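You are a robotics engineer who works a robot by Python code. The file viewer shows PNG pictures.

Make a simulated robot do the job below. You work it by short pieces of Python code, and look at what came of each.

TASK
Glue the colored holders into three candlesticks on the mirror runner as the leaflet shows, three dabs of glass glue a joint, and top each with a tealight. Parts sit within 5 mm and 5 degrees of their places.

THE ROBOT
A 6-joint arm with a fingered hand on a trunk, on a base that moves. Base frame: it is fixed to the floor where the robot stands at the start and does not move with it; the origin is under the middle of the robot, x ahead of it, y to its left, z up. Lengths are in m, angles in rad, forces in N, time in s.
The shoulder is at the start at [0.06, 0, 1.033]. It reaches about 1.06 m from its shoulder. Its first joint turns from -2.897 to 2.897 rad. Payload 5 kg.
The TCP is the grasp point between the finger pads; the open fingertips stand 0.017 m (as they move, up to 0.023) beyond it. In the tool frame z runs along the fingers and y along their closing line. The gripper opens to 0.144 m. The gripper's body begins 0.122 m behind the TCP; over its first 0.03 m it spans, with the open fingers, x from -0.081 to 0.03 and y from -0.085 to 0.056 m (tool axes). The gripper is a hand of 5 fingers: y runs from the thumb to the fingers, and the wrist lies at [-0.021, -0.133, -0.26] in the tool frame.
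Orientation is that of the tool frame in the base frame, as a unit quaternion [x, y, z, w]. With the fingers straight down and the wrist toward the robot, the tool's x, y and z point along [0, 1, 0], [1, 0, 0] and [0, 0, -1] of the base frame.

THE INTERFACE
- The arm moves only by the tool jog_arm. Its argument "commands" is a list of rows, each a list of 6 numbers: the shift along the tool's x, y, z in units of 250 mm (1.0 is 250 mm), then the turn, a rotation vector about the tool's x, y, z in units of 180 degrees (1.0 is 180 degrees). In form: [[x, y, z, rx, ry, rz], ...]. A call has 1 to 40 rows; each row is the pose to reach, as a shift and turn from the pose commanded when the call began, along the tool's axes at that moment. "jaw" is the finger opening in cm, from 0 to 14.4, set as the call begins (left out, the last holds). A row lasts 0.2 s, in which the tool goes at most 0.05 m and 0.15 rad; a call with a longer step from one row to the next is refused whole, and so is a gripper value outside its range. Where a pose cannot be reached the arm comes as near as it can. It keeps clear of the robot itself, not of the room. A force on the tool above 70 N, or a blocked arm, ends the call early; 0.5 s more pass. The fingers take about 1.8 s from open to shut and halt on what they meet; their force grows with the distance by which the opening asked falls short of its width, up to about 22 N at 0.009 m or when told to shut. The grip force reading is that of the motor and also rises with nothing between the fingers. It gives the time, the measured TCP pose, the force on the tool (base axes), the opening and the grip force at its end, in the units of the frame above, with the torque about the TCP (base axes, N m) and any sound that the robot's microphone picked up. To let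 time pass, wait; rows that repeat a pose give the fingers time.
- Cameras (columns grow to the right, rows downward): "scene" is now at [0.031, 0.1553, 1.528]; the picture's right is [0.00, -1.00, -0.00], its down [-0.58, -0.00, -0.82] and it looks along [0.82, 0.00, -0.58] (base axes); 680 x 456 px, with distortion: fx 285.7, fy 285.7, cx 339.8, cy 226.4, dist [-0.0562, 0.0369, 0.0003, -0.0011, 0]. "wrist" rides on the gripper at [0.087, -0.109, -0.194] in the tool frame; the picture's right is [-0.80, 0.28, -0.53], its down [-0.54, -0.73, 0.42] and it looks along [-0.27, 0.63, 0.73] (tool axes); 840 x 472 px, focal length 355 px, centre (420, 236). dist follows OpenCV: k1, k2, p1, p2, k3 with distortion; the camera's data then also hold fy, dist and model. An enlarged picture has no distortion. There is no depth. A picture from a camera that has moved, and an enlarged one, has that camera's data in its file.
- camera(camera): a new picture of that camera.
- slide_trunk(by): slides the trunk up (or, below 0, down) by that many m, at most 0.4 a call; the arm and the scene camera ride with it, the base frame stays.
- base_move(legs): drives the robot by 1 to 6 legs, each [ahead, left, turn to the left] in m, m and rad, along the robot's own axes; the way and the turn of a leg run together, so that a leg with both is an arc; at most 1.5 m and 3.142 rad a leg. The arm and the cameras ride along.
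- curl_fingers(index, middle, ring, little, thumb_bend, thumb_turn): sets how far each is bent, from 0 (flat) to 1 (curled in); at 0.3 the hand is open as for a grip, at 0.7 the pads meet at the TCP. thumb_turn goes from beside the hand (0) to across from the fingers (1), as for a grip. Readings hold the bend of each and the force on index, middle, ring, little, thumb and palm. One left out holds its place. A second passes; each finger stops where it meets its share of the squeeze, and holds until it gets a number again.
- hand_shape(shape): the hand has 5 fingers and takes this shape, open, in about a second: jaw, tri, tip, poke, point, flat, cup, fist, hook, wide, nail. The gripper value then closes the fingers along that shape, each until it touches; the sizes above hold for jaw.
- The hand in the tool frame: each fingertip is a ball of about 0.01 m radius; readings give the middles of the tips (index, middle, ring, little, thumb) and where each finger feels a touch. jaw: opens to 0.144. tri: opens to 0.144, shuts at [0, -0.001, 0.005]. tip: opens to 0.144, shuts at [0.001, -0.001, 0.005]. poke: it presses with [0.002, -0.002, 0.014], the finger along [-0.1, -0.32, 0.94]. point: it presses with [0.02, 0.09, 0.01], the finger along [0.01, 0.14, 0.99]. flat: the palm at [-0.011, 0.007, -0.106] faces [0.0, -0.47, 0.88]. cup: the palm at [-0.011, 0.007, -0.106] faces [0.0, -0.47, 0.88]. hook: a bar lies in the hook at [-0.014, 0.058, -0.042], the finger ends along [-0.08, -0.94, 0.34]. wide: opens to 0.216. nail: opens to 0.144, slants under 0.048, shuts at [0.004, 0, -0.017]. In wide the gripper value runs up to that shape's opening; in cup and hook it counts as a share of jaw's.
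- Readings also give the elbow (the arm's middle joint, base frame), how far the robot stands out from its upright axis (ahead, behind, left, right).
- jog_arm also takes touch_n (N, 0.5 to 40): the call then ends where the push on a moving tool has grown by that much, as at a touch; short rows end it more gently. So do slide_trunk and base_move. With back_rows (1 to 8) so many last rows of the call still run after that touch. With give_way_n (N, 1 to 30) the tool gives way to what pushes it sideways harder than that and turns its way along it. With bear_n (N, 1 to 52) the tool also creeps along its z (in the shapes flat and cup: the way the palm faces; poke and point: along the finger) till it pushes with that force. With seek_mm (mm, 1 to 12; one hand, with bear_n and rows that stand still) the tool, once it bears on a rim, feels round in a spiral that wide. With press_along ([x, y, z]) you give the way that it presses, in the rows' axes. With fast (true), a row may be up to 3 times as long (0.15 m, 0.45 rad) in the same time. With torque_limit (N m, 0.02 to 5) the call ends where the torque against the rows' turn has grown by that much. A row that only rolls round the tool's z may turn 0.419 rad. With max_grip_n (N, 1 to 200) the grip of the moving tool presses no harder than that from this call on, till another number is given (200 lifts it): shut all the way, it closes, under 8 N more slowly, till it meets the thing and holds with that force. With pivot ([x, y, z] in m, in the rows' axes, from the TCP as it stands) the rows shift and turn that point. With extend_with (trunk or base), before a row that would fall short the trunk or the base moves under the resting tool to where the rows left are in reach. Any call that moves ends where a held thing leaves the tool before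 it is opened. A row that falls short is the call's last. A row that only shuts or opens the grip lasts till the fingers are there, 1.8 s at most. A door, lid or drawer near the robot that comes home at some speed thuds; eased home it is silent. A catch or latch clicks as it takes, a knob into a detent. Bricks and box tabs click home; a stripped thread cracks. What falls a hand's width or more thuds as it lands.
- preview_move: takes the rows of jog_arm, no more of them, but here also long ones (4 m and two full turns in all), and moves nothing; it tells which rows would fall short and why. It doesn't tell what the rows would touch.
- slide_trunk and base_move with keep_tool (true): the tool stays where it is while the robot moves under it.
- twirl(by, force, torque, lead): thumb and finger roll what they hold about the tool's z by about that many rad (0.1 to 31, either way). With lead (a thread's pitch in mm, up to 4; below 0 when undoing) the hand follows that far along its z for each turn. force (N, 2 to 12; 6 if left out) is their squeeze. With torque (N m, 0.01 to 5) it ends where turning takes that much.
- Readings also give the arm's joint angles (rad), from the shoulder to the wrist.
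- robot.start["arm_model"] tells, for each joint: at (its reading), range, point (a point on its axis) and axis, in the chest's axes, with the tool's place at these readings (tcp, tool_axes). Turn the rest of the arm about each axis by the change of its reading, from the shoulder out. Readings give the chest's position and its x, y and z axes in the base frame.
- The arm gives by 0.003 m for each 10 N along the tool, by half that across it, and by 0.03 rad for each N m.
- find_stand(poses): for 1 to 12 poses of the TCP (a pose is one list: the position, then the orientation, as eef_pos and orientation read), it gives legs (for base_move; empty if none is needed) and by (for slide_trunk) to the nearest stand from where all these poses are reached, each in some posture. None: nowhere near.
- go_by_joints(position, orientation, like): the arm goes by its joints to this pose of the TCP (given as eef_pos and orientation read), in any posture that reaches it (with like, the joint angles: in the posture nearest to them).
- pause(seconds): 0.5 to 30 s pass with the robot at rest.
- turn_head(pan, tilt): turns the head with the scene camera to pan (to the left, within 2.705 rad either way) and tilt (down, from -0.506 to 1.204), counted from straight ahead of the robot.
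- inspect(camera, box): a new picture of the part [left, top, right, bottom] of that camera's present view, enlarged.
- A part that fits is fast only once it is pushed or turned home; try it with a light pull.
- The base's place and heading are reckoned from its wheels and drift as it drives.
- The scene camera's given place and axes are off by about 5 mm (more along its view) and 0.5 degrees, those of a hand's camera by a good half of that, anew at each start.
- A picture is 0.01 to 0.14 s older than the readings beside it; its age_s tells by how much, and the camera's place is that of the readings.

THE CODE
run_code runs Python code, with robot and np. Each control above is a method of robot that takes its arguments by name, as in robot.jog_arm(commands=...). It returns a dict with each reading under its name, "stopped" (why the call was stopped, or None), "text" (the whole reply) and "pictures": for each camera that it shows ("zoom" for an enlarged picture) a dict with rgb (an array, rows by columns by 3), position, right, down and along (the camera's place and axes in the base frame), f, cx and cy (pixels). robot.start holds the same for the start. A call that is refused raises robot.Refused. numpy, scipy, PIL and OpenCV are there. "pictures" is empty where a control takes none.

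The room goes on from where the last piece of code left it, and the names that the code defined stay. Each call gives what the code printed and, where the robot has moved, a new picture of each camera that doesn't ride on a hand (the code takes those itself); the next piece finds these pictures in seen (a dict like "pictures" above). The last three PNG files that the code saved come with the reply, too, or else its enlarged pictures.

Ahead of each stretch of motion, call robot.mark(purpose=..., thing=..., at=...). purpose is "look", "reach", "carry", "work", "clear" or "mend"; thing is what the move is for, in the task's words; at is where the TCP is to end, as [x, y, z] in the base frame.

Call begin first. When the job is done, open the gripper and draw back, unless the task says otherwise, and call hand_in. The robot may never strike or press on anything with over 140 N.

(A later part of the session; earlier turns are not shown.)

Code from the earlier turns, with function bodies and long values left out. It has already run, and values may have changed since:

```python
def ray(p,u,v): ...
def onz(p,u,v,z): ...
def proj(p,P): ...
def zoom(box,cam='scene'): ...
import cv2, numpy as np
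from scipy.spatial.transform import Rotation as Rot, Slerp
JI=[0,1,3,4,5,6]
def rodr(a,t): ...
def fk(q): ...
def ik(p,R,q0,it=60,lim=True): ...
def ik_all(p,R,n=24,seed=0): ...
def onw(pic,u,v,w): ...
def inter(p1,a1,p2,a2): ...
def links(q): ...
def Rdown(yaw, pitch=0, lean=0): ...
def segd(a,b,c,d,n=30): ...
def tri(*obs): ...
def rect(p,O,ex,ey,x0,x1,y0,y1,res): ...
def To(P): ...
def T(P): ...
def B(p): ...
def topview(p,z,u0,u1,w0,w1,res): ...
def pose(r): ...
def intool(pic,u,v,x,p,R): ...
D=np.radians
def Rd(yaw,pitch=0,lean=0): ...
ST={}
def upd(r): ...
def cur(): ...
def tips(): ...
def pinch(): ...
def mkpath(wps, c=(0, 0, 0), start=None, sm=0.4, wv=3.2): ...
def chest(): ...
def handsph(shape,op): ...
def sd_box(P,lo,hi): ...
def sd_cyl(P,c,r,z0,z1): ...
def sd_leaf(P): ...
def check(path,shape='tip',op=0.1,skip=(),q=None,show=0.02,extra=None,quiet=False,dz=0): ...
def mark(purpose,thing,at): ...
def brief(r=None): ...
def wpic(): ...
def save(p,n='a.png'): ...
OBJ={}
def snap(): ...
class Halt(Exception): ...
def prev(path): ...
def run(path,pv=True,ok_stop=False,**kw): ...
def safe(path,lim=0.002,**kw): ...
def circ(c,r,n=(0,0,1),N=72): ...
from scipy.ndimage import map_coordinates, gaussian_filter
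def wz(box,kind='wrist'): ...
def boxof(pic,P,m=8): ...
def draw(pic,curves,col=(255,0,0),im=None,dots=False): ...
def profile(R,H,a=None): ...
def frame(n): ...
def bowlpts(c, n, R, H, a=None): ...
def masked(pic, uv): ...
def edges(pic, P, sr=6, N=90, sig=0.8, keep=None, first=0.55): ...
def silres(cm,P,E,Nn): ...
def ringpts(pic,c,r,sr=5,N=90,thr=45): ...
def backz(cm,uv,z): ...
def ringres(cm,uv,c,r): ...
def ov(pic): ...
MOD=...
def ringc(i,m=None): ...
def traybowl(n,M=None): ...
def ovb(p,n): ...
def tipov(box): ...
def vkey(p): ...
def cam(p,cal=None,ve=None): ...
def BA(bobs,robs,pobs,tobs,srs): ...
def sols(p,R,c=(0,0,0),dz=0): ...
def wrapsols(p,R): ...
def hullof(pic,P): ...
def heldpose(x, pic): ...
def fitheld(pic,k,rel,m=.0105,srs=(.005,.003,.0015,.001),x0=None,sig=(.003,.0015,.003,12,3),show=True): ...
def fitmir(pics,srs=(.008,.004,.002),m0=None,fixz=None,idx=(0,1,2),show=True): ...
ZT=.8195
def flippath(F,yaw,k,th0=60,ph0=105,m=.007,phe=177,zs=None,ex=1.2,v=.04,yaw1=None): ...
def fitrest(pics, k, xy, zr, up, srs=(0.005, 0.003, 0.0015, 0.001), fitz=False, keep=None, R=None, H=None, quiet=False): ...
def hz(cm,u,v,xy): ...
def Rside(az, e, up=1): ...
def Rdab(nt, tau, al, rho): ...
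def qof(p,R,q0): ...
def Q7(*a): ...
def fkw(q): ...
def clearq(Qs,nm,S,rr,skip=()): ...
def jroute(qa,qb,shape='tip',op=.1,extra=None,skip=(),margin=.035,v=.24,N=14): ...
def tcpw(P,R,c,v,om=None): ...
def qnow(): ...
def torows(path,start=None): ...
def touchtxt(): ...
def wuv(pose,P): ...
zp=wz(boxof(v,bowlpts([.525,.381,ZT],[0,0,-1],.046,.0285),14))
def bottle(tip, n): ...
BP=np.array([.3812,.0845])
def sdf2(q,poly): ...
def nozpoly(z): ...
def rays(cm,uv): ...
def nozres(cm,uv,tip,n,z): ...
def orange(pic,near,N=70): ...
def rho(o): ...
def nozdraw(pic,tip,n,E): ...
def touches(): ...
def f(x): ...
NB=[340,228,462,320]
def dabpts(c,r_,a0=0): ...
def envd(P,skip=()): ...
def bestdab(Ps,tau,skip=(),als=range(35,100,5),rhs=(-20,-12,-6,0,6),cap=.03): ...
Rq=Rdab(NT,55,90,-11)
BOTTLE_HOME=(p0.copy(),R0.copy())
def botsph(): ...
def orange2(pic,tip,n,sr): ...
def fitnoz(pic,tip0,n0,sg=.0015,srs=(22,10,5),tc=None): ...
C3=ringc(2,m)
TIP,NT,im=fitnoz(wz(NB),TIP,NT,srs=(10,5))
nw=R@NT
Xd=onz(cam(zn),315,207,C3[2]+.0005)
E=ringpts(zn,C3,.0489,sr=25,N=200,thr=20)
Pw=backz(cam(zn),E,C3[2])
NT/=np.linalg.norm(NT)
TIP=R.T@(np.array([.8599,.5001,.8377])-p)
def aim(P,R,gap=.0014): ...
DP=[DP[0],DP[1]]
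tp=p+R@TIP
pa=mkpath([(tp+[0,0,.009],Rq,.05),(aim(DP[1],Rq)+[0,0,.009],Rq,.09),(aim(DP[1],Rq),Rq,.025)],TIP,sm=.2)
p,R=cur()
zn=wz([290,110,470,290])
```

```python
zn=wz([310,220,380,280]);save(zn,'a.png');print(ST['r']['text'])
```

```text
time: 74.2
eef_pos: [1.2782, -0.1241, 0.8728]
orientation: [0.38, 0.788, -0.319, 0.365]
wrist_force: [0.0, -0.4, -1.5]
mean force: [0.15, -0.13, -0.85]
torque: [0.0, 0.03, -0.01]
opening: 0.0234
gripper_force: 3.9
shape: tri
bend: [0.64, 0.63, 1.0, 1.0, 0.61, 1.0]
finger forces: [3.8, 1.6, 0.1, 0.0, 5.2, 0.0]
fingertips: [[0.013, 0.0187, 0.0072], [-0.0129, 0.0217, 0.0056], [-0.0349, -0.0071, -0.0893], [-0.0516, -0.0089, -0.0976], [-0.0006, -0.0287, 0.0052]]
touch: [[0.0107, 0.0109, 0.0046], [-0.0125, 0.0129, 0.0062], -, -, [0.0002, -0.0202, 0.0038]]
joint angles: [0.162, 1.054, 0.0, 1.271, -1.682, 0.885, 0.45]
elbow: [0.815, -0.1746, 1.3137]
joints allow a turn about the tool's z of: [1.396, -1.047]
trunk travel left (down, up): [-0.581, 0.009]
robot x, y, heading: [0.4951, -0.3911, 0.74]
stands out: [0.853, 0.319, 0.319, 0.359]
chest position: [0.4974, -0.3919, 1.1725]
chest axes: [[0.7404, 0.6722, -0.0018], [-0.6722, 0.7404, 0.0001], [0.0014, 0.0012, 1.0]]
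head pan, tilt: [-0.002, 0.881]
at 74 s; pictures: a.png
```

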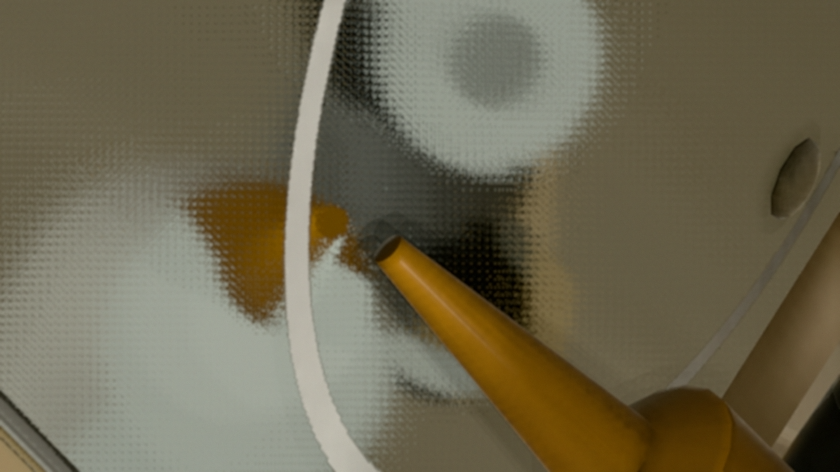

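```python
r=upd(robot.jog_arm(commands=[[0]*6]*2,jaw=0,max_grip_n=10));brief();print(r['gripper_force'])
zn=wz([310,220,380,280]);save(zn,'a.png')
```

```text
t 74.9 tcp [0.9255 0.4298 0.8728] pinch [0.925  0.4234 0.8664] F [ 1.1524  0.9807 -1.    ] M [-0.0156  0.0275 -0.01  ] open 0.0239 ff [7.0, 3.9, 0.0, 0.0, 10.9, 0.1] tips [0.0124 0.0179 0.0057] [-0.0002 -0.0274  0.0037] q [ 0.162  1.054  1.272 -1.682  0.885  0.45 ]
  > mean force: [-0.13, 0.16, -0.55]
  > touch: [[0.0108, 0.0114, 0.0033], [-0.0115, 0.0126, 0.0049], -, -, [-0.0005, -0.0194, 0.0028]]
10.3
at 75 s; pictures: scene, a.png
```

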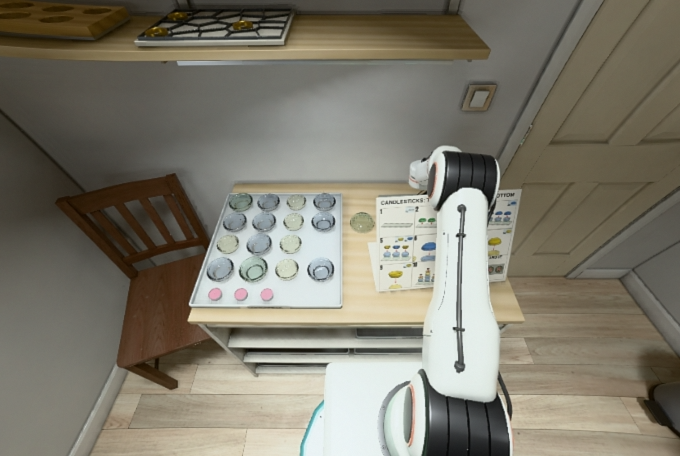

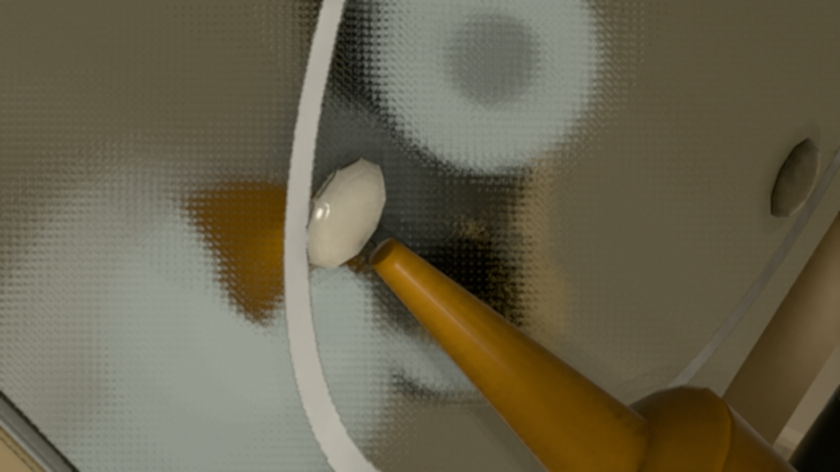

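```python
src=r'''
def upright(R):
    n=R@NT;ax=np.cross(n,[0,0,1.]);return Rot.from_rotvec(ax/np.linalg.norm(ax)*np.arccos(n[2])).as_matrix()@R if np.linalg.norm(ax)>1e-6 else R
def plan_home(lift=.045,zt=.9375):
    p0,R0=cur();Rh=upright(BOTTLE_HOME[1]);tp=np.r_[BP,zt]
    up1=(p0+[0,0,lift],R0,.12);h1=tcpw(tp+[0,-.003,.05],Rh,TIP,.2);h2=tcpw(tp+[0,0,.006],Rh,TIP,.08)
    qa=qof(up1[0],up1[1],qnow());qb=qof(h1[0],h1[1],Q7(-1.26,.8,2.1,-1.48,1.69,-2.5))
    pa=mkpath([up1]+jroute(qa,qb,'tri',.03,extra=botsph())+[h2]);safe(pa[2:-2],shape='tri',op=.03,extra=botsph())
    return pa,Rh,tp
def bottle_home():
    pa,Rh,tp=plan_home();mark('carry','glass glue bottle',tp-Rh@TIP)
    run(pa,jaw=0,max_grip_n=4)
    r=run(mkpath([(tp-[0,0,.004],Rh,.014)],TIP,sm=.1),touch_n=1.6,ok_stop=True,pv=False);brief();p,R=cur();print('tip',p+R@TIP)
'''
exec(src);open('/workdir/lib14.py','w').write(src)
bottle_home()
zn=wz([280,215,520,440]);p,R=cur();save(draw(zn,bottle(p+R@TIP,R@NT)),'a.png')
```

```text
rows 31 ikerr 0.0000 maxdq 0.17 q_end [-1.24  0.89  2.07 -1.48  1.62 -2.45] |q6|min 0.90 {}
stop: stopped in row 4: the force on the tool changed by as much as was asked; the commanded pose now lies on the row's line, as far along as the tool got
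t 84.2 tcp [0.3842 0.0825 0.8682] pinch [0.3812 0.0911 0.8722] F [ 0.7061  0.0369 -1.    ] M [0.006  0.0216 0.03  ] open 0.025 ff [3.2, 2.0, 0.1, 0.1, 5.2, 0.0] tips [0.0127 0.0192 0.0062] [ 0.0007 -0.0282  0.0055] q [-1.241  0.941  2.044 -1.477  1.597 -2.419]
  > touch: [[0.0115, 0.0108, 0.0045], [-0.0131, 0.0145, 0.0048], -, -, [0.0011, -0.0183, 0.003]]
  > stopped in row 4: the force on the tool changed by as much as was asked; the commanded pose now lies on the row's line, as far along as the tool got
tip [0.3804 0.0834 0.9379]
at 84 s; pictures: scene, a.png
```

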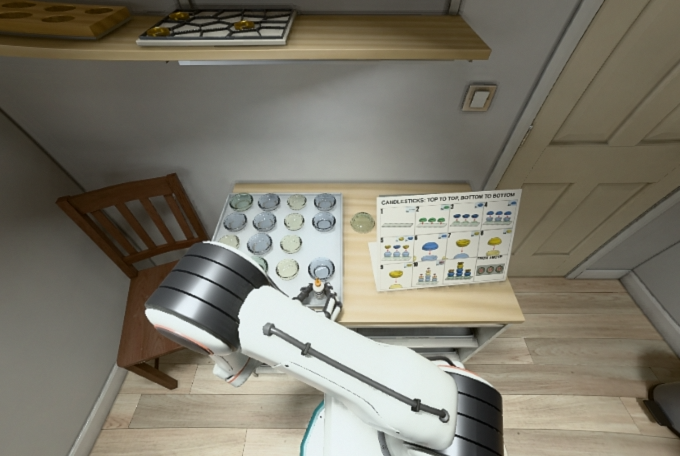

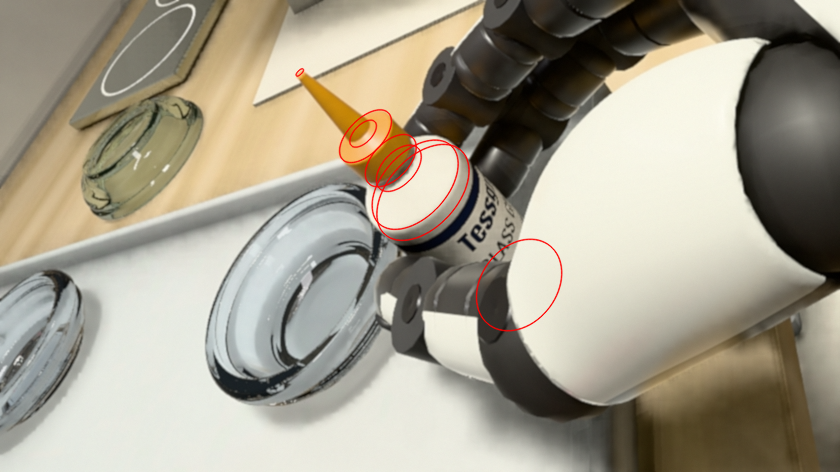

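```python
src=r'''
def edges(pic,P,sr=6,N=90,sig=0.8,keep=None,first=0.5,cap=22):
    cm=cam(pic);uv=proj(cm,P);hull=cv2.convexHull(uv.astype(np.float32),returnPoints=False)[:,0];Hh=uv[hull];Hc=np.r_[Hh,Hh[:1]]
    L=np.r_[0,np.cumsum(np.linalg.norm(np.diff(Hc,axis=0),axis=1))];ss=np.linspace(0,L[-1],N,endpoint=False)
    at=lambda s:np.c_[np.interp(s%L[-1],L,Hc[:,0]),np.interp(s%L[-1],L,Hc[:,1])]
    s=at(ss);tg=at(ss+L[-1]/80)-at(ss-L[-1]/80);n=np.c_[tg[:,1],-tg[:,0]];n/=np.linalg.norm(n,axis=1)[:,None];n*=np.sign(((s-s.mean(0))*n).sum(1))[:,None]
    dm=np.linalg.norm(s[:,None]-uv[None],axis=2);k=dm.argmin(1);size=L[-1]/np.pi
    im=gaussian_filter(pic['rgb'].astype(float),(sig,sig,0));h,w=im.shape[:2]
    ok=(s[:,0]>sr+3)&(s[:,1]>sr+3)&(s[:,0]<w-sr-3)&(s[:,1]<h-sr-3)&~masked(pic,s)&~masked(pic,s+n*sr)&(dm.min(1)<size*.02)
    if keep is not None: ok&=keep(P[k])
    ds=np.arange(-sr-1,sr+1.01,.25);E=[];Nn=[]
    for i in np.where(ok)[0]:
        t=np.array([-n[i,1],n[i,0]]);xy=s[i]+ds[:,None,None]*n[i]+np.arange(-2,2.1,1)[None,:,None]*t
        v=np.stack([map_coordinates(im[...,ch],[xy[...,1],xy[...,0]],order=1) for ch in range(3)],-1).mean(1)
        g=np.linalg.norm(v[4:]-v[:-4],axis=1);dd=ds[2:-2]
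        if g.max()<3: continue
        pk=[j for j in range(1,len(g)-1) if g[j]>=g[j-1] and g[j]>g[j+1] and g[j]>max(3,min(first*g.max(),cap))]
        if not pk: continue
        E.append(s[i]+dd[pk[-1]]*n[i]);Nn.append(n[i])
    return np.array(E).reshape(-1,2),np.array(Nn).reshape(-1,2)
def bestyaw(P,shape,op,yaws,pitches=(0,),skip=(),c=(0,0,.005),q0=None):
    nm,S,rr=handsph(shape,op);C,Rc=chest();out=[]
    keep=[i for i,n in enumerate(nm) if n not in('itip','ttip','mtip','iDIP','tIP')]
    for y in yaws:
        for pt in pitches:
            R=Rd(y,pt);q,e=ik(Rc.T@(P-R@np.array(c)-C),Rc.T@R,Q7(0,1,1.2,-1.1,.8,1.3) if q0 is None else q0)
            if e<1e-3 and q[3]>.3: out.append((round(float(clearq([q],nm,S[keep],rr[keep],tuple(skip)+('table','mirror'))[0]),4),y,pt,round(float(q[5]),2),round(float(q[3]),2)))
    return sorted(out,reverse=True)[:4]
'''
exec(src);open('/workdir/lib15.py','w').write(src)
v=wpic();v['tips']=tips();zq2=wz(boxof(v,bowlpts([.525,.381,ZT],[0,0,-1],.046,.0285),10));sv=robot.camera(camera='scene')['pictures']['scene'];sv['kind']='scene'
zs=wz(boxof(sv,bowlpts([.525,.381,ZT],[0,0,-1],.046,.0285),8),'scene')
for pics in ([zp],[zq2],[zs],[zp,zq2]):
    x,ims=fitrest(pics,'g',[.525,.381],ZT,False,srs=(.004,.002,.001))
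save(np.vstack(ims),'a.png');GP=x
print(bestyaw(ringc(2)+[0,0,.012],'tri',.1,range(-80,-20,5)),bestyaw(GP+[0,0,.012],'tri',.1,range(-80,-20,5),skip=('gp',)))
```

```text
rest [0.5251 0.3789 0.8196] n [105] rms 0.79
rest [0.5227 0.3765 0.8196] n [113] rms 0.79
rest [0.5259 0.3795 0.8195] n [109] rms 0.74
rest [0.5251 0.3786 0.8193] n [106, 119] rms 0.82
[(0.0572, -75, 0, 0.98, 1.03), (0.0549, -70, 0, 0.89, 1.09), (0.053, -80, 0, 1.07, 0.97), (0.0497, -65, 0, 0.8, 1.14)] [(0.0341, -75, 0, 1.18, 1.42), (0.0327, -80, 0, 1.26, 1.36), (0.0322, -70, 0, 1.11, 1.47), (0.0311, -65, 0, 1.03, 1.52)]
at 84 s; pictures: a.png
```

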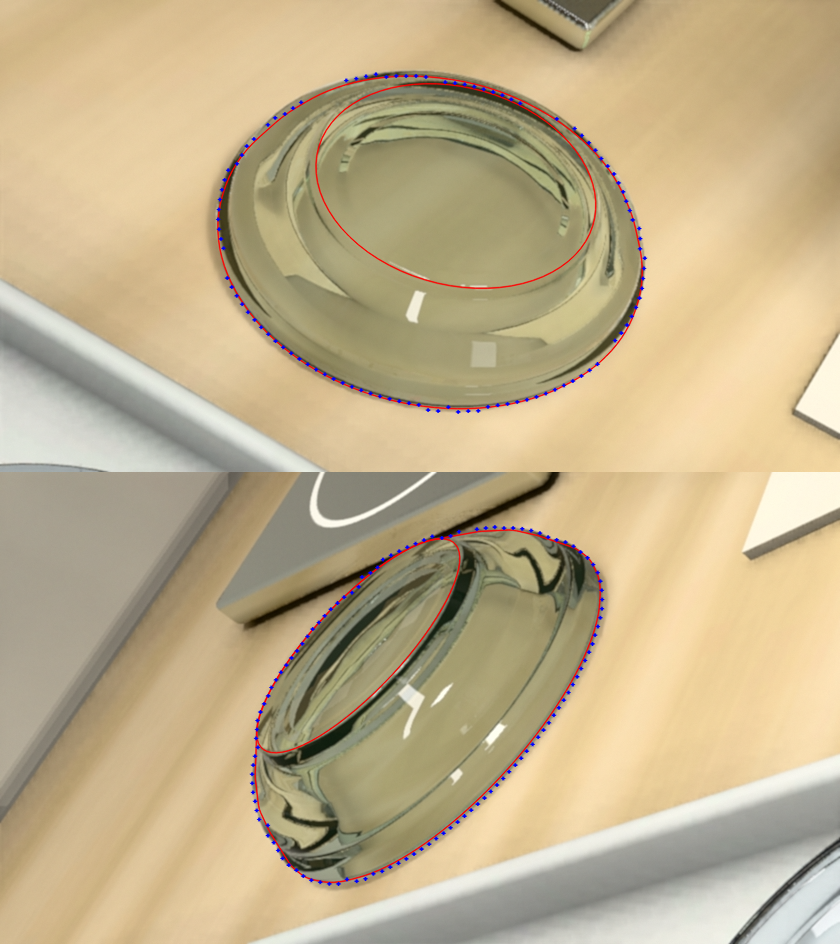

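```python
src=r'''
def leave_bottle(target,shape='tri',op=.104,jaw=10.4,q0=None,thing='holder'):
    # target: list of TCP waypoints; the route goes to the first
    global BP
    p0,R0=cur();tp=p0+R0@TIP;BP=tp[:2].copy();OBJ['glue']=[*BP,.017,.8235,.938]
    back=(p0-R0[:,2]*.055+[0,0,.012],R0,.14)
    qa=qof(back[0],back[1],qnow());qb=qof(target[0][0],target[0][1],Q7(-.3,.8,1.5,-1.1,1.2,1.2) if q0 is None else q0)
    pa=mkpath([back]+jroute(qa,qb,shape,op)+list(target[1:]));safe(pa,shape='tri',op=op,lim=0.001)
    t=prev(pa)
    if 'every row' not in t: raise Halt(t)
    mark('clear','glass glue bottle',back[0]);upd(robot.jog_arm(commands=[[0]*6]*2,jaw=6.5))
    mark('reach',thing,target[-1][0]);return run(pa,pv=False,jaw=jaw)
'''
exec(src);open('/workdir/lib16.py','w').write(src)
OBJ['gp']=[*GP[:2],.046,ZT,ZT+.028];ct=np.array([0,-.001,.005]);Rp=Rd(-55);Gp=np.r_[GP[:2],ZT+.0118]
r=leave_bottle([tcpw(Gp+[0,0,.075],Rp,ct,.2),tcpw(Gp+[0,0,.033],Rp,ct,.1)],thing='green holder');brief()
v=snap();zg=wz(boxof(v,bowlpts(GP,[0,0,-1],.046,.0285),10));x,ims=fitrest([zg],'g',GP[:2],ZT,False,srs=(.003,.002,.001));save(ims[0],'a.png');save(v,'b.png')
```

```text
rows 44 ikerr 0.0000 maxdq 0.18 q_end [-0.29  0.76  1.62 -1.18  0.91  1.72] |q6|min 0.91 {'table': (0.0127, 'lDIP', 0), 'trayrim': (0.002, 'mtip', 0), 'gp': (0.0118, 'ttip', 43)}
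t 95.9 tcp [0.528  0.3781 0.8702] pinch [0.5239 0.3832 0.8657] F [ 0.6018 -0.6766 -0.4   ] M [ 0.0134  0.0149 -0.02  ] open 0.1013 ff [0.0, 0.0, 0.0, 0.0, 0.1, 0.1] tips [0.0132 0.0621 0.0048] [-0.0002 -0.0629  0.004 ] q [-0.297  0.757  1.63  -1.194  0.922  1.721]
rest [0.5262 0.382  0.8195] n [14] rms 0.63
at 96 s; pictures: scene, a.png, b.png
```

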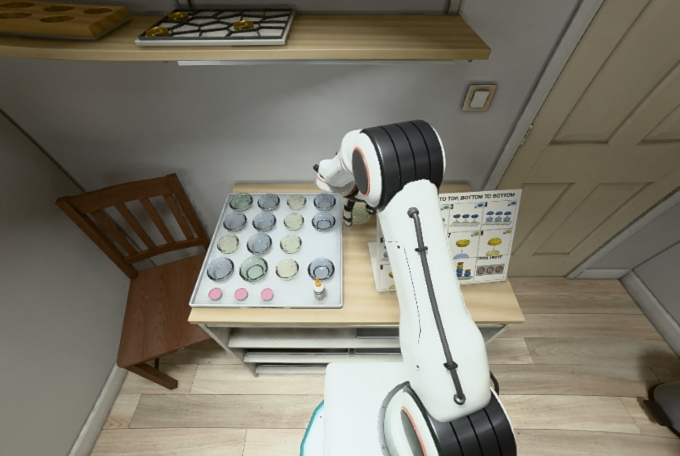

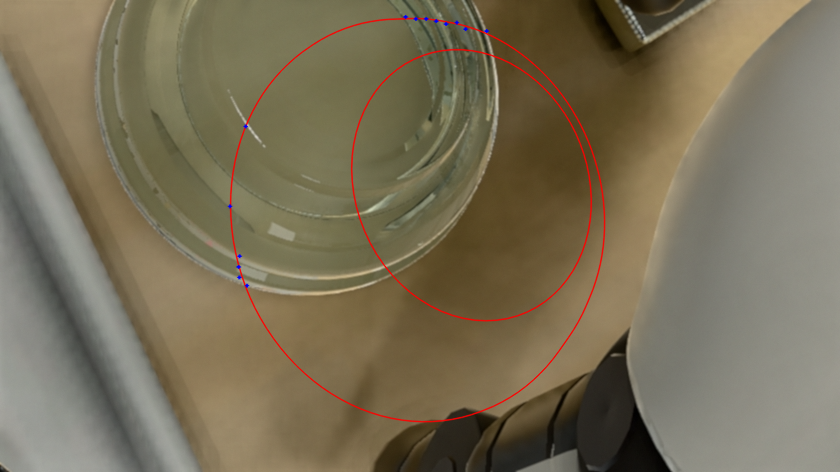

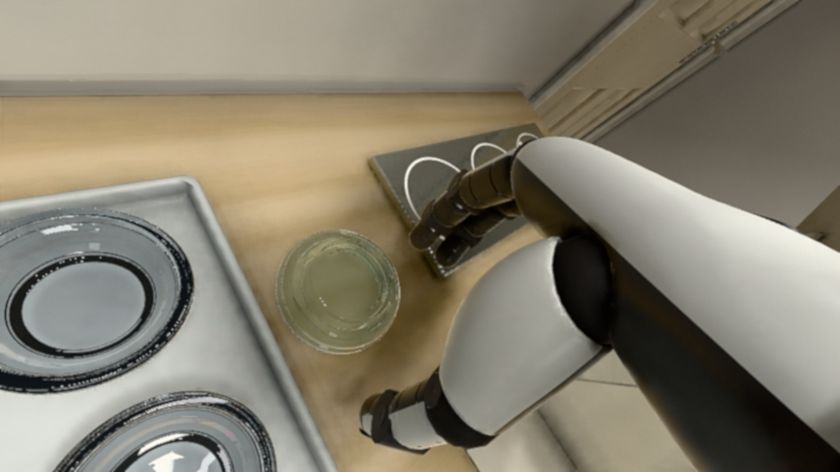

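```python
v=snap();print(r['text'])
save(draw(v,[circ(ringc(i),.0489) for i in range(3)]+[circ([*MOD['pos'][n],.851],.0433) for n in ('b2','b5')]+[circ(GP+[0,0,.004],.046)]),'a.png')
X=onz(cam(v),338,291,ZT+.004);print(X)
zg=wz(boxof(v,bowlpts(np.r_[X[:2],ZT],[0,0,-1],.046,.0285),10));x,ims=fitrest([zg],'g',X[:2],ZT,False,srs=(.003,.002,.001),fitz=True);save(ims[0],'b.png')
save(wz([300,170,420,260],'scene'),'c.png')
```

```text
time: 95.9
eef_pos: [0.9737, 0.1367, 0.8702]
orientation: [0.782, 0.623, -0.001, 0.005]
wrist_force: [-0.1, -0.9, -0.4]
torque: [0.02, 0.0, -0.02]
opening: 0.1013
gripper_force: 0.1
shape: tri
bend: [0.41, 0.41, 0.95, 0.96, 0.43, 0.99]
finger forces: [0.0, 0.0, 0.0, 0.0, 0.1, 0.1]
fingertips: [[0.0132, 0.0621, 0.0048], [-0.0121, 0.0616, 0.006], [-0.0352, -0.0104, -0.0791], [-0.0517, -0.0124, -0.0879], [-0.0002, -0.0629, 0.004]]
joint angles: [-0.297, 0.757, 0.0, 1.63, -1.194, 0.922, 1.721]
elbow: [0.6788, -0.1196, 1.4025]
joints allow a turn about the tool's z of: [1.571, -3.316]
trunk travel left (down, up): [-0.581, 0.009]
robot x, y, heading: [0.4951, -0.3911, 0.74]
stands out: [0.781, 0.319, 0.319, 0.319]
chest position: [0.4968, -0.391, 1.1722]
chest axes: [[0.7404, 0.6722, -0.0015], [-0.6722, 0.7404, -0.0008], [0.0005, 0.0016, 1.0]]
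head pan, tilt: [-0.002, 0.881]
[0.511  0.4189 0.8235]
rest [0.5116 0.4186 0.8251] n [118] rms 0.58
at 96 s; pictures: a.png, b.png, c.png
```

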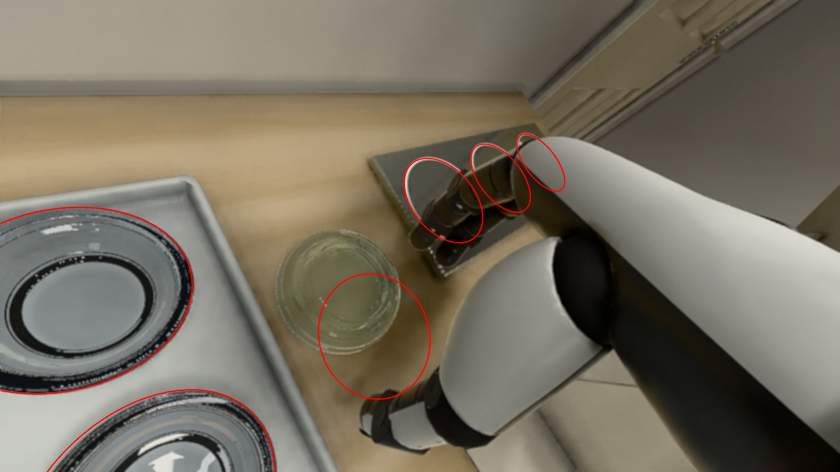

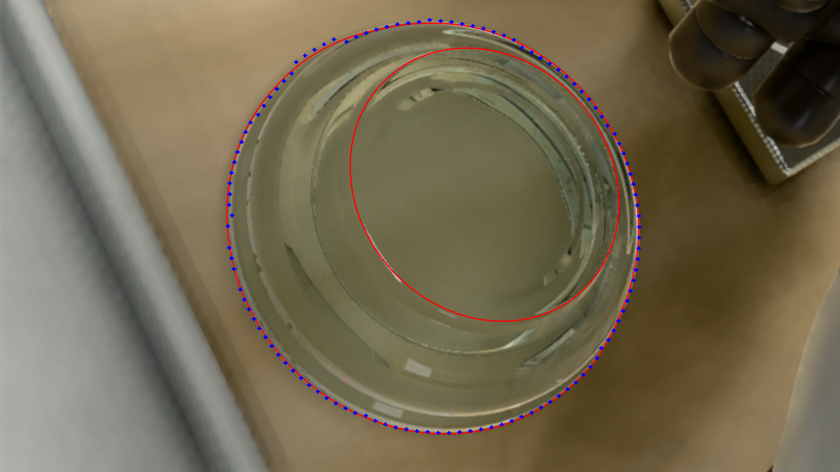

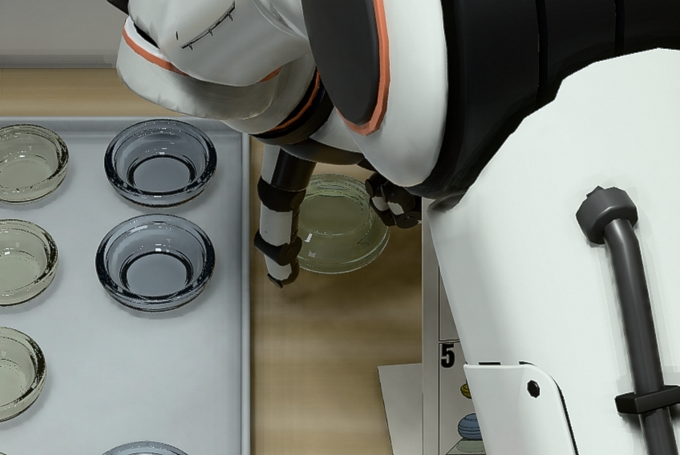

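```python
GP2=x.copy()
p_=np.array([0.3842,0.0825,0.8682]);q_=Q7(-1.241,0.941,2.044,-1.477,1.597,-2.419);p0,R0=fkw(q_);print(p0)
back=(p0-R0[:,2]*.055+[0,0,.012],R0,.14);target=[tcpw(Gp+[0,0,.075],Rp,ct,.2),tcpw(Gp+[0,0,.033],Rp,ct,.1)]
qa=qof(back[0],back[1],q_);qb=qof(target[0][0],target[0][1],Q7(-.3,.8,1.5,-1.1,1.2,1.2))
pa=mkpath([back]+jroute(qa,qb,'tri',.104)+target[1:],start=(p0,R0));o=check(pa,'tri',.104,q=q_)
nm,S,rr=handsph('tri',.104);rows=torows(pa,(p0,R0))
for i in list(range(0,24,4))+list(range(24,len(pa))):
    p,R=pa[i];P=S@R.T+p;dd=envd(P)['gp']-rr;print(i,p,nm[dd.argmin()],dd.min().round(3),'low',(P[:,2]-rr).min().round(3),o['Q'][i][JI].round(2),np.round(rows[i][3:],2))
```

```text
[0.3848 0.0835 0.8687]
rows 45 ikerr 0.0000 maxdq 0.20 q_end [-0.3   0.76  1.63 -1.19  0.91  1.73] |q6|min 0.91 {'table': (0.0132, 'lDIP', 0), 'trayrim': (0.0025, 'mtip', 0), 'gp': (0.0118, 'ttip', 44)}
0 [0.3837 0.0771 0.8729] itip 0.261 low 0.829 [-1.26  0.93  2.05 -1.46  1.6  -2.42] [-0.  0. -0.]
4 [0.3871 0.0548 0.9489] itip 0.293 low 0.9 [-1.29  0.56  2.29 -1.38  1.46 -2.3 ] [ 0.03 -0.01  0.07]
8 [0.4181 0.0873 1.0016] mtip 0.276 low 0.937 [-1.14  0.28  2.4  -1.35  1.28 -1.94] [0.02 0.03 0.24]
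12 [0.4425 0.1163 1.0255] mtip 0.251 low 0.952 [-1.01  0.24  2.32 -1.31  1.24 -1.58] [-0.03  0.1   0.38]
16 [0.4617 0.1411 1.034 ] mtip 0.222 low 0.961 [-0.89  0.29  2.18 -1.25  1.25 -1.23] [-0.1   0.21  0.51]
20 [0.4739 0.1642 1.0288] mtip 0.188 low 0.958 [-0.77  0.37  2.02 -1.2   1.28 -0.87] [-0.18  0.33  0.61]
24 [0.4796 0.1908 1.0126] mtip 0.151 low 0.949 [-0.66  0.47  1.85 -1.15  1.32 -0.51] [-0.26  0.47  0.7 ]
25 [0.4804 0.1979 1.0075] mtip 0.142 low 0.947 [-0.63  0.49  1.81 -1.13  1.32 -0.42] [-0.28  0.51  0.71]
26 [0.4812 0.206  1.0018] mtip 0.132 low 0.944 [-0.6   0.51  1.77 -1.12  1.33 -0.32] [-0.29  0.55  0.73]
27 [0.4818 0.2154 0.9952] mtip 0.122 low 0.94 [-0.58  0.54  1.73 -1.11  1.34 -0.22] [-0.31  0.59  0.74]
28 [0.4825 0.2252 0.9883] itip 0.111 low 0.936 [-0.55  0.57  1.68 -1.1   1.34 -0.12] [-0.33  0.63  0.75]
29 [0.4831 0.235  0.9814] itip 0.1 low 0.932 [-0.52  0.6   1.65 -1.09  1.35 -0.02] [-0.35  0.68  0.76]
30 [0.4843 0.2456 0.9742] itip 0.09 low 0.927 [-0.5   0.62  1.61 -1.08  1.35  0.08] [-0.36  0.72  0.77]
31 [0.4863 0.2575 0.9668] itip 0.08 low 0.923 [-0.47  0.64  1.58 -1.07  1.35  0.18] [-0.38  0.77  0.77]
32 [0.4887 0.27   0.9592] itip 0.072 low 0.918 [-0.45  0.67  1.54 -1.07  1.35  0.29] [-0.39  0.82  0.77]
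33 [0.4913 0.2826 0.9516] itip 0.066 low 0.914 [-0.42  0.69  1.52 -1.06  1.34  0.4 ] [-0.4   0.87  0.77]
34 [0.4952 0.2959 0.9442] itip 0.062 low 0.909 [-0.4   0.71  1.49 -1.05  1.33  0.52] [-0.41  0.93  0.77]
35 [0.5002 0.31   0.937 ] itip 0.058 low 0.905 [-0.38  0.73  1.47 -1.05  1.31  0.65] [-0.42  0.98  0.77]
36 [0.5055 0.324  0.93  ] itip 0.054 low 0.901 [-0.36  0.74  1.46 -1.05  1.29  0.78] [-0.43  1.04  0.76]
37 [0.5117 0.3381 0.9239] itip 0.051 low 0.898 [-0.34  0.75  1.46 -1.06  1.26  0.92] [-0.43  1.09  0.75]
38 [0.5182 0.3519 0.9186] itip 0.048 low 0.896 [-0.32  0.75  1.48 -1.07  1.21  1.08] [-0.44  1.14  0.75]
39 [0.5236 0.3642 0.9146] itip 0.047 low 0.894 [-0.31  0.74  1.51 -1.08  1.14  1.25] [-0.45  1.19  0.75]
40 [0.5261 0.3735 0.9122] itip 0.048 low 0.894 [-0.3   0.71  1.57 -1.11  1.05  1.45] [-0.47  1.23  0.76]
41 [0.5261 0.3781 0.9048] itip 0.043 low 0.888 [-0.3   0.7   1.62 -1.14  0.97  1.61] [-0.5   1.24  0.77]
42 [0.5259 0.3791 0.8883] itip 0.028 low 0.871 [-0.3   0.72  1.63 -1.17  0.93  1.68] [-0.51  1.25  0.78]
43 [0.5259 0.3791 0.8738] ttip 0.015 low 0.857 [-0.3   0.75  1.63 -1.18  0.92  1.72] [-0.51  1.25  0.78]
44 [0.5259 0.3791 0.8693] ttip 0.012 low 0.852 [-0.3   0.76  1.63 -1.19  0.91  1.73] [-0.51  1.25  0.78]
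at 96 s; pictures: none, as the robot has not moved
```

```python
src=r'''
def run(path,pv=True,ok_stop=False,**kw):
    r=None
    if pv:
        t=prev(path)
        if 'every row is in reach' not in t: raise Halt('preview: '+t)
    i=0
    while i<len(path):
        rows=torows(path[i:i+40]);n=len(rows)
        big=[j for j,x in enumerate(rows) if np.linalg.norm(x[3:])>.97]
        if big: n=big[0]
        r=upd(robot.jog_arm(commands=rows[:n],**kw));i+=n
        if 'out of reach' in r['text']: brief();raise Halt('short')
        if r['stopped']:
            if ok_stop: print('stop:',r['stopped'][:60]);break
            brief();raise Halt(r['stopped'])
        p,R=cur();e=p-path[i-1][0];a=Rot.from_matrix(R@path[i-1][1].T).magnitude()
        if i<len(path) or np.linalg.norm(e)>.004: print('  after row',i,'of',len(path),'off mm',(e*1000).round(1),'rad %.3f'%a,'t',r['time'])
        if i<len(path) and np.linalg.norm(e)>.02: raise Halt('off path')
        kw={k:v for k,v in kw.items() if k not in('jaw',)}
    return r
'''
exec(src);open('/workdir/lib17.py','w').write(src)
x,ims=fitrest([zg],'g',GP2[:2],ZT,False,srs=(.002,.001),R=.0467);GP=x
OBJ['gp']=[*GP[:2],.046,ZT,ZT+.028];Rp=Rd(-38);Gp=np.r_[GP[:2],ZT+.0125]
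c0=cur()[0]+cur()[1]@ct
pa=mkpath([(c0+[0,0,.008],None,.1),(Gp+[0,0,.042],Rp,.1,.5),(Gp+[0,0,.018],Rp,.06)],ct,sm=.3);safe(pa,shape='tri',op=.104,show=.03)
pb=mkpath([(Gp,Rp,.025)],ct,start=pa[-1],sm=.1);check(pb,'tri',.104)
mark('reach','green holder',Gp);run(pa);r=run(mkpath([(Gp,Rp,.025)],ct,sm=.1),touch_n=3,ok_stop=True,pv=False);brief()
r=upd(robot.jog_arm(commands=[[0]*6],jaw=0,max_grip_n=8));brief()
mark('carry','green holder',ringc(2)+[0,0,.017])
p0,R0=cur();r=run(mkpath([(p0+[0,0,.02],R0,.06)],sm=.2),pv=False);brief()
HB=[325,225,500,425];zh=wz(HB);x,im=fitheld(zh,'g',180,m=.012,sig=(.003,.002,.003,3,3),srs=(.004,.002,.001));save(im,'a.png')
```

```text
rest [0.5142 0.4192 0.8196] n [120] rms 0.70
rows 7 ikerr 0.0000 maxdq 0.08 q_end [-0.25  0.81  1.58 -1.22  0.68  1.6 ] |q6|min 0.68 {'table': (0.0185, 'itip', 6), 'mirror': (0.0249, 'mtip', 6), 'trayrim': (0.0175, 'ttip', 6), 'gp': (0.0051, 'ttip', 6)}
rows 4 ikerr 0.0000 maxdq 0.24 q_end [-0.25  0.84  1.57 -1.25  0.67  1.64] |q6|min 0.67 {'table': (0.0005, 'itip', 3), 'trayrim': (0.0167, 'ttip', 3), 'gp': (0.005, 'ttip', 3)}
t 99.3 tcp [0.5166 0.4198 0.8378] pinch [0.5112 0.4236 0.8335] F [0.8474 0.0443 0.5   ] M [ 0.0372 -0.0335  0.01  ] open 0.1013 ff [0.0, 0.0, 0.0, 0.0, 0.1, 0.0] tips [0.0132 0.0621 0.0048] [-0.0002 -0.0629  0.004 ] q [-0.255  0.833  1.587 -1.262  0.661  1.665]
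t 101.0 tcp [0.5162 0.4197 0.8382] pinch [0.5141 0.4271 0.8331] F [-0.1486  0.1338  1.    ] M [0.0335 0.0372 0.    ] open 0.0771 ff [2.4, 2.0, 0.0, 0.0, 3.8, 0.0] tips [0.0122 0.0553 0.0064] [ 0.0002 -0.0461  0.004 ] q [-0.253  0.831  1.59  -1.265  0.661  1.669]
  > mean force: [0.31, 0.08, 0.04]
  > touch: [[0.0124, 0.047, 0.0078], [-0.0076, 0.0382, 0.0079], -, -, [0.0027, -0.0378, 0.0076]]
t 102.3 tcp [0.5144 0.4186 0.8571] pinch [0.5115 0.4245 0.8526] F [0.3346 0.3715 1.1   ] M [ 0.0007 -0.0141 -0.04  ] open 0.0536 ff [0.5, 0.6, 0.1, 0.0, 0.0, 0.1] tips [0.0118 0.0418 0.0058] [-0.0001 -0.0361  0.0034] q [-0.257  0.796  1.599 -1.234  0.677  1.625]
  > touch: [[0.0115, 0.0354, 0.0108], [-0.0063, 0.0306, 0.0173], -, -, -]
  > stopped in row 3: the held thing left the tool; the commanded pose is now the measured one
Traceback (most recent call last):
  File "code69", line 33, in <module>
    p0,R0=cur();r=run(mkpath([(p0+[0,0,.02],R0,.06)],sm=.2),pv=False);brief()
                  ~~~^^^^^^^^^^^^^^^^^^^^^^^^^^^^^^^^^^^^^^^^^^^^^^^^
Halt: stopped in row 3: the held thing left the tool; the commanded pose is now the measured one
at 102 s; pictures: scene
```

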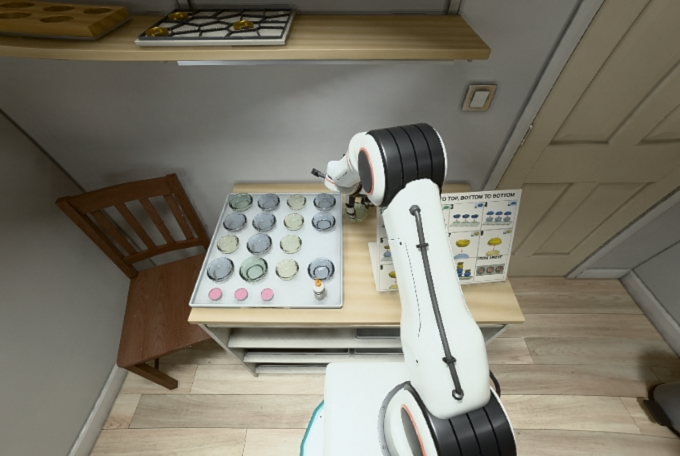

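```python
print(ST['r']['text']);v=snap();zg=wz([270,200,500,430]);save(draw(zg,[circ(GP+[0,0,.004],.046)]),'a.png');save(wz([320,180,400,240],'scene'),'b.png')
```

```text
time: 102.3
eef_pos: [0.9947, 0.1739, 0.8571]
orientation: [0.683, 0.73, 0.005, -0.002]
wrist_force: [0.5, 0.0, 1.1]
torque: [-0.01, -0.01, -0.04]
opening: 0.0536
gripper_force: 0.1
shape: tri
bend: [0.52, 0.56, 0.95, 0.96, 0.56, 1.0]
finger forces: [0.5, 0.6, 0.1, 0.0, 0.0, 0.1]
fingertips: [[0.0118, 0.0418, 0.0058], [-0.012, 0.0339, 0.0068], [-0.0362, -0.0098, -0.0793], [-0.051, -0.0122, -0.0883], [-0.0001, -0.0361, 0.0034]]
touch: [[0.0115, 0.0354, 0.0108], [-0.0063, 0.0306, 0.0173], -, -, -]
joint angles: [-0.257, 0.796, 0.0, 1.599, -1.234, 0.677, 1.625]
elbow: [0.6955, -0.1163, 1.3911]
joints allow a turn about the tool's z of: [1.396, -0.524]
trunk travel left (down, up): [-0.581, 0.009]
robot x, y, heading: [0.4951, -0.3911, 0.74]
stands out: [0.825, 0.319, 0.319, 0.319]
chest position: [0.497, -0.391, 1.1722]
chest axes: [[0.7404, 0.6721, -0.0016], [-0.6721, 0.7404, -0.0007], [0.0007, 0.0016, 1.0]]
head pan, tilt: [-0.002, 0.881]
stopped in row 3: the held thing left the tool; the commanded pose is now the measured one
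at 102 s; pictures: a.png, b.png
```

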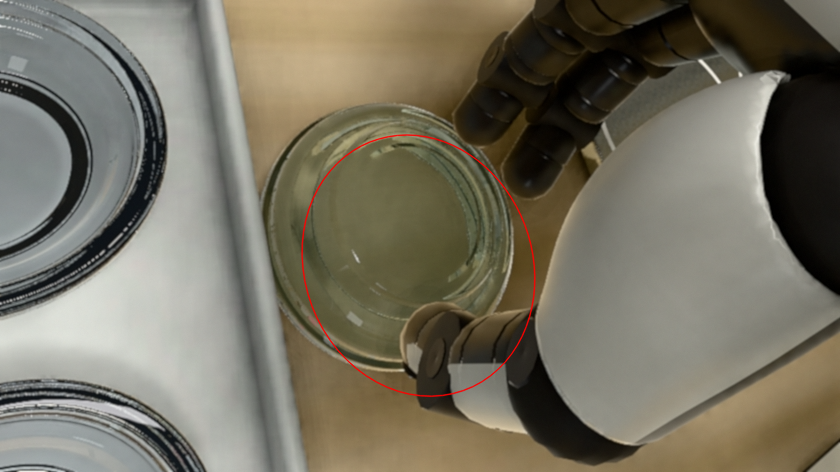

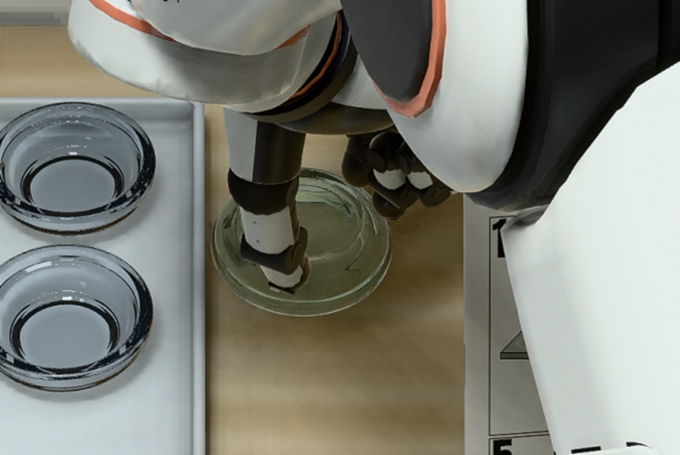

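```python
xa,ims=fitrest([zg],'g',[.501,.427],ZT,False,srs=(.004,.002,.001),R=.0465)
mark('mend','green holder',np.r_[xa[:2],.865])
p0,R0=cur();r=run(mkpath([(np.r_[xa[:2],.866],Rd(-15),.06,.5)],sm=.2),jaw=10.6);brief()
v=snap();zg2=wz(boxof(v,bowlpts(xa,[0,0,-1],.046,.0285),12));xb,im2=fitrest([zg2],'g',xa[:2],ZT,False,srs=(.004,.002,.001),R=.0465)
save(np.vstack([ims[0],im2[0]]),'a.png')
```

```text
rest [0.504  0.4314 0.8196] n [73] rms 0.59
t 104.1 tcp [0.503  0.4303 0.8671] pinch [0.4976 0.4315 0.8625] F [ 0.3494  0.0891 -0.2   ] M [ 0.0639 -0.0037 -0.02  ] open 0.1065 ff [0.0, 0.0, 0.1, 0.0, 0.1, 0.1] tips [0.0114 0.0629 0.0059] [-0.0004 -0.0634  0.0033] q [-0.192  0.752  1.649 -1.19   0.353  1.368]
rest [0.5037 0.4295 0.8196] n [70] rms 0.69
at 104 s; pictures: scene, a.png
```

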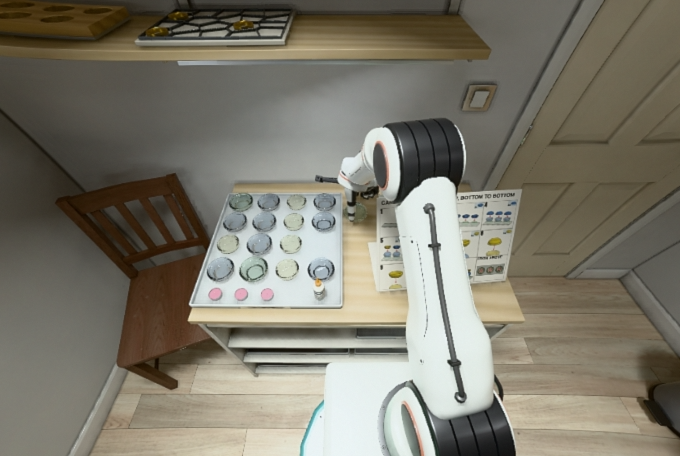

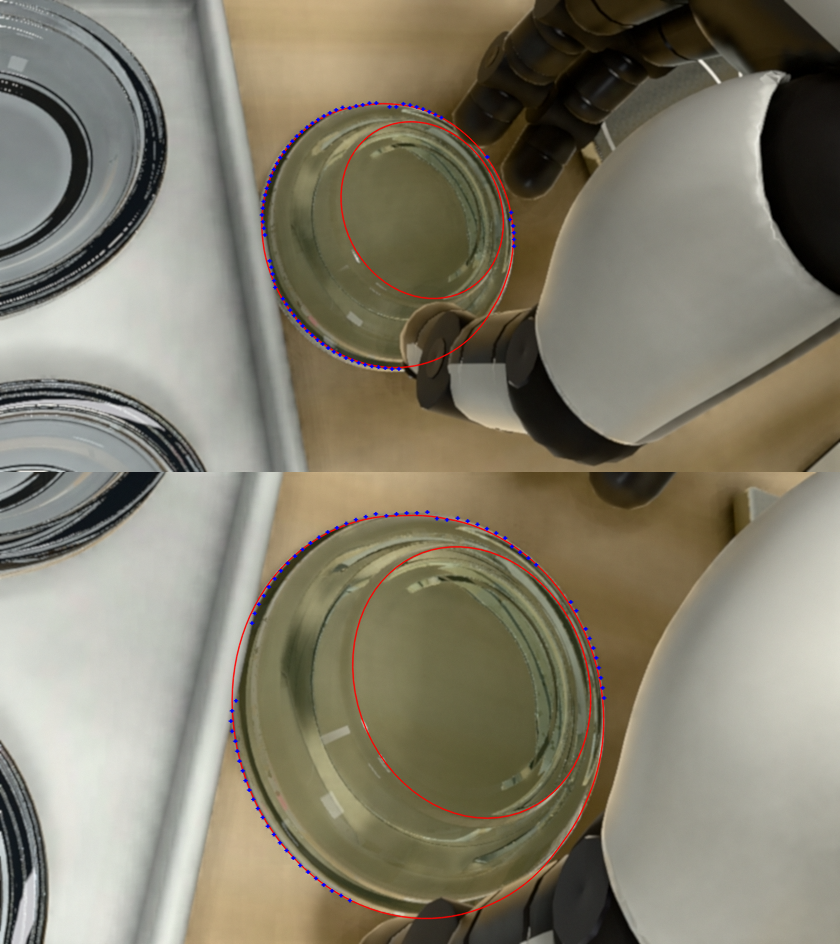

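```python
GP=xb;OBJ['gp']=[*GP[:2],.046,ZT,ZT+.028];Rp=Rd(-24,0,1.0);Gp=np.r_[GP[:2],ZT+.0105];ct=np.array([0,-.0005,.0048])
print((Rp@tips()[[0,1,4]].T).T)
mark('reach','green holder',Gp)
pa=mkpath([(Gp+[0,0,.03],Rp,.06,.5),(Gp+[0,0,.008],Rp,.05)],ct,sm=.2);check(pa,'tri',.106)
run(pa);r=run(mkpath([(Gp-[0,0,.004],Rp,.012)],ct,sm=.1),touch_n=2,ok_stop=True,pv=False);brief();p,R=cur();print((p+(R@tips()[[0,1,4]].T).T))
zg2=wz([325,225,500,425]);xc,im2=fitrest([zg2],'g',GP[:2],ZT,False,srs=(.004,.002,.001),R=.0465);save(im2[0],'a.png');print('in tool',R.T@(xc-p))
```

```text
[[ 0.0151  0.062  -0.007 ]
 [ 0.0369  0.0531 -0.0066]
 [-0.0254 -0.0581 -0.0022]]
rows 5 ikerr 0.0000 maxdq 0.08 q_end [-0.22  0.82  1.59 -1.2   0.47  1.46] |q6|min 0.40 {'table': (0.0052, 'itip', 4), 'trayrim': (0.0183, 'ttip', 4), 'gp': (0.0065, 'ttip', 3)}
stop: stopped in row 4: the force on the tool changed by as much a
t 106.6 tcp [0.5051 0.4307 0.8378] pinch [0.5    0.4327 0.8332] F [ 0.4754 -0.9664  1.8   ] M [ 0.0007 -0.0141 -0.01  ] open 0.1067 ff [0.1, 0.6, 0.1, 0.0, 0.0, 0.1] tips [0.0114 0.0629 0.0059] [-0.0004 -0.0634  0.0033] q [-0.216  0.826  1.592 -1.215  0.471  1.487]
  > touch: [-, [-0.0174, 0.0639, 0.018], -, -, -]
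  > stopped in row 4: the force on the tool changed by as much as was asked; the commanded pose now lies on the row's line, as far along as the tool got
[[0.5205 0.4926 0.8309]
 [0.5421 0.483  0.8321]
 [0.4794 0.3727 0.8355]]
rest [0.506  0.4308 0.8195] n [66] rms 0.58
in tool [-0.0008  0.0007  0.0183]
at 107 s; pictures: scene, a.png
```

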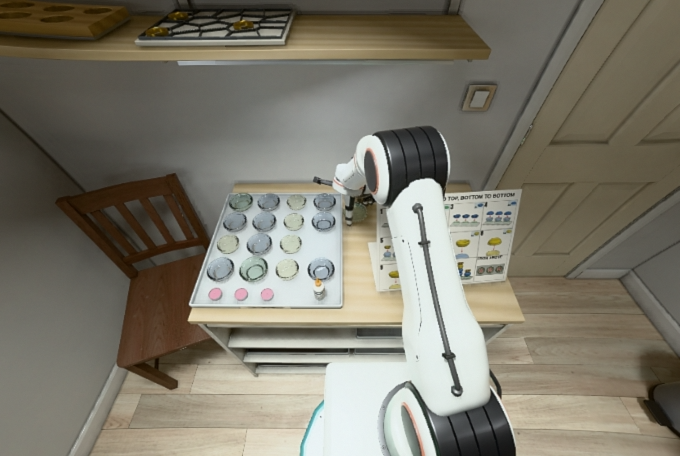

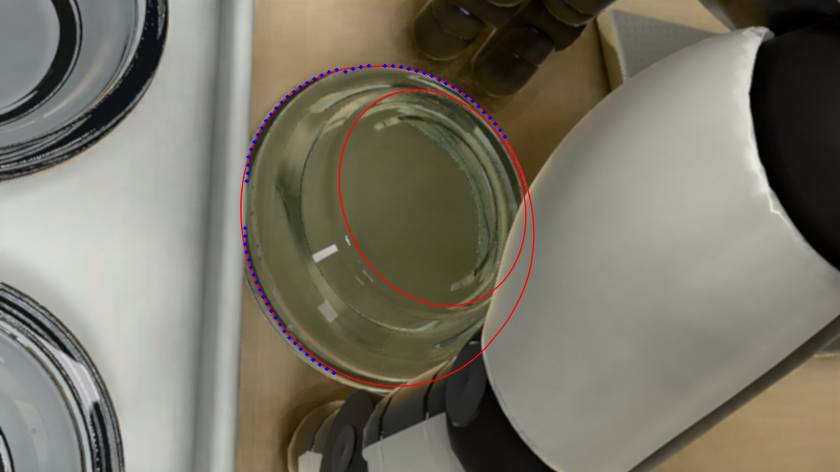

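```python
cf=np.array([0,.063,.006]);p,R=cur();Rp=Rd(-24,0,-0.9)
r=run(mkpath([(p+R@cf+[-.0005,0,.0006],Rp,.02,.15)],cf,sm=.1),pv=False);p,R=cur();print((p+(R@tips()[[0,1,4]].T).T))
r=upd(robot.jog_arm(commands=[[0]*6]*2,jaw=0,max_grip_n=10));brief();print(r['fingertips'],r['gripper_force'],r['bend'])
p,R=cur();zg2=wz([325,225,500,425]);xc,im2=fitrest([zg2],'g',GP[:2],ZT,False,srs=(.004,.002,.001),R=.0465);save(im2[0],'a.png');print('in tool',R.T@(xc-p))
```

```text
[[0.5188 0.4916 0.8323]
 [0.5399 0.4817 0.8319]
 [0.4785 0.3713 0.8326]]
t 109.4 tcp [0.5039 0.4288 0.8375] pinch [0.4977 0.4291 0.8328] F [ 0.4532 -0.5428  4.7   ] M [-0.1687  0.1116 -0.07  ] open 0.0817 ff [3.8, 2.4, 0.0, 0.0, 9.6, 0.0] tips [0.0129 0.0502 0.0056] [-0.0012 -0.0547  0.0038] q [-0.229  0.82   1.616 -1.33   0.471  1.6  ]
  > mean force: [-0.44, -0.26, 2.74]
  > touch: [[0.0123, 0.0422, 0.0078], [-0.0094, 0.0411, 0.0076], -, -, [0.002, -0.0497, 0.0102]]
[[0.0129, 0.0502, 0.0056], [-0.0126, 0.0474, 0.0054], [-0.0364, -0.0098, -0.0835], [-0.0509, -0.0114, -0.0927], [-0.0012, -0.0547, 0.0038]] 9.7 [0.48, 0.49, 0.97, 0.99, 0.46, 1.0]
rest [0.504  0.4305 0.8195] n [36] rms 0.49
in tool [0.0007 0.0014 0.018 ]
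at 109 s; pictures: scene, a.png
```

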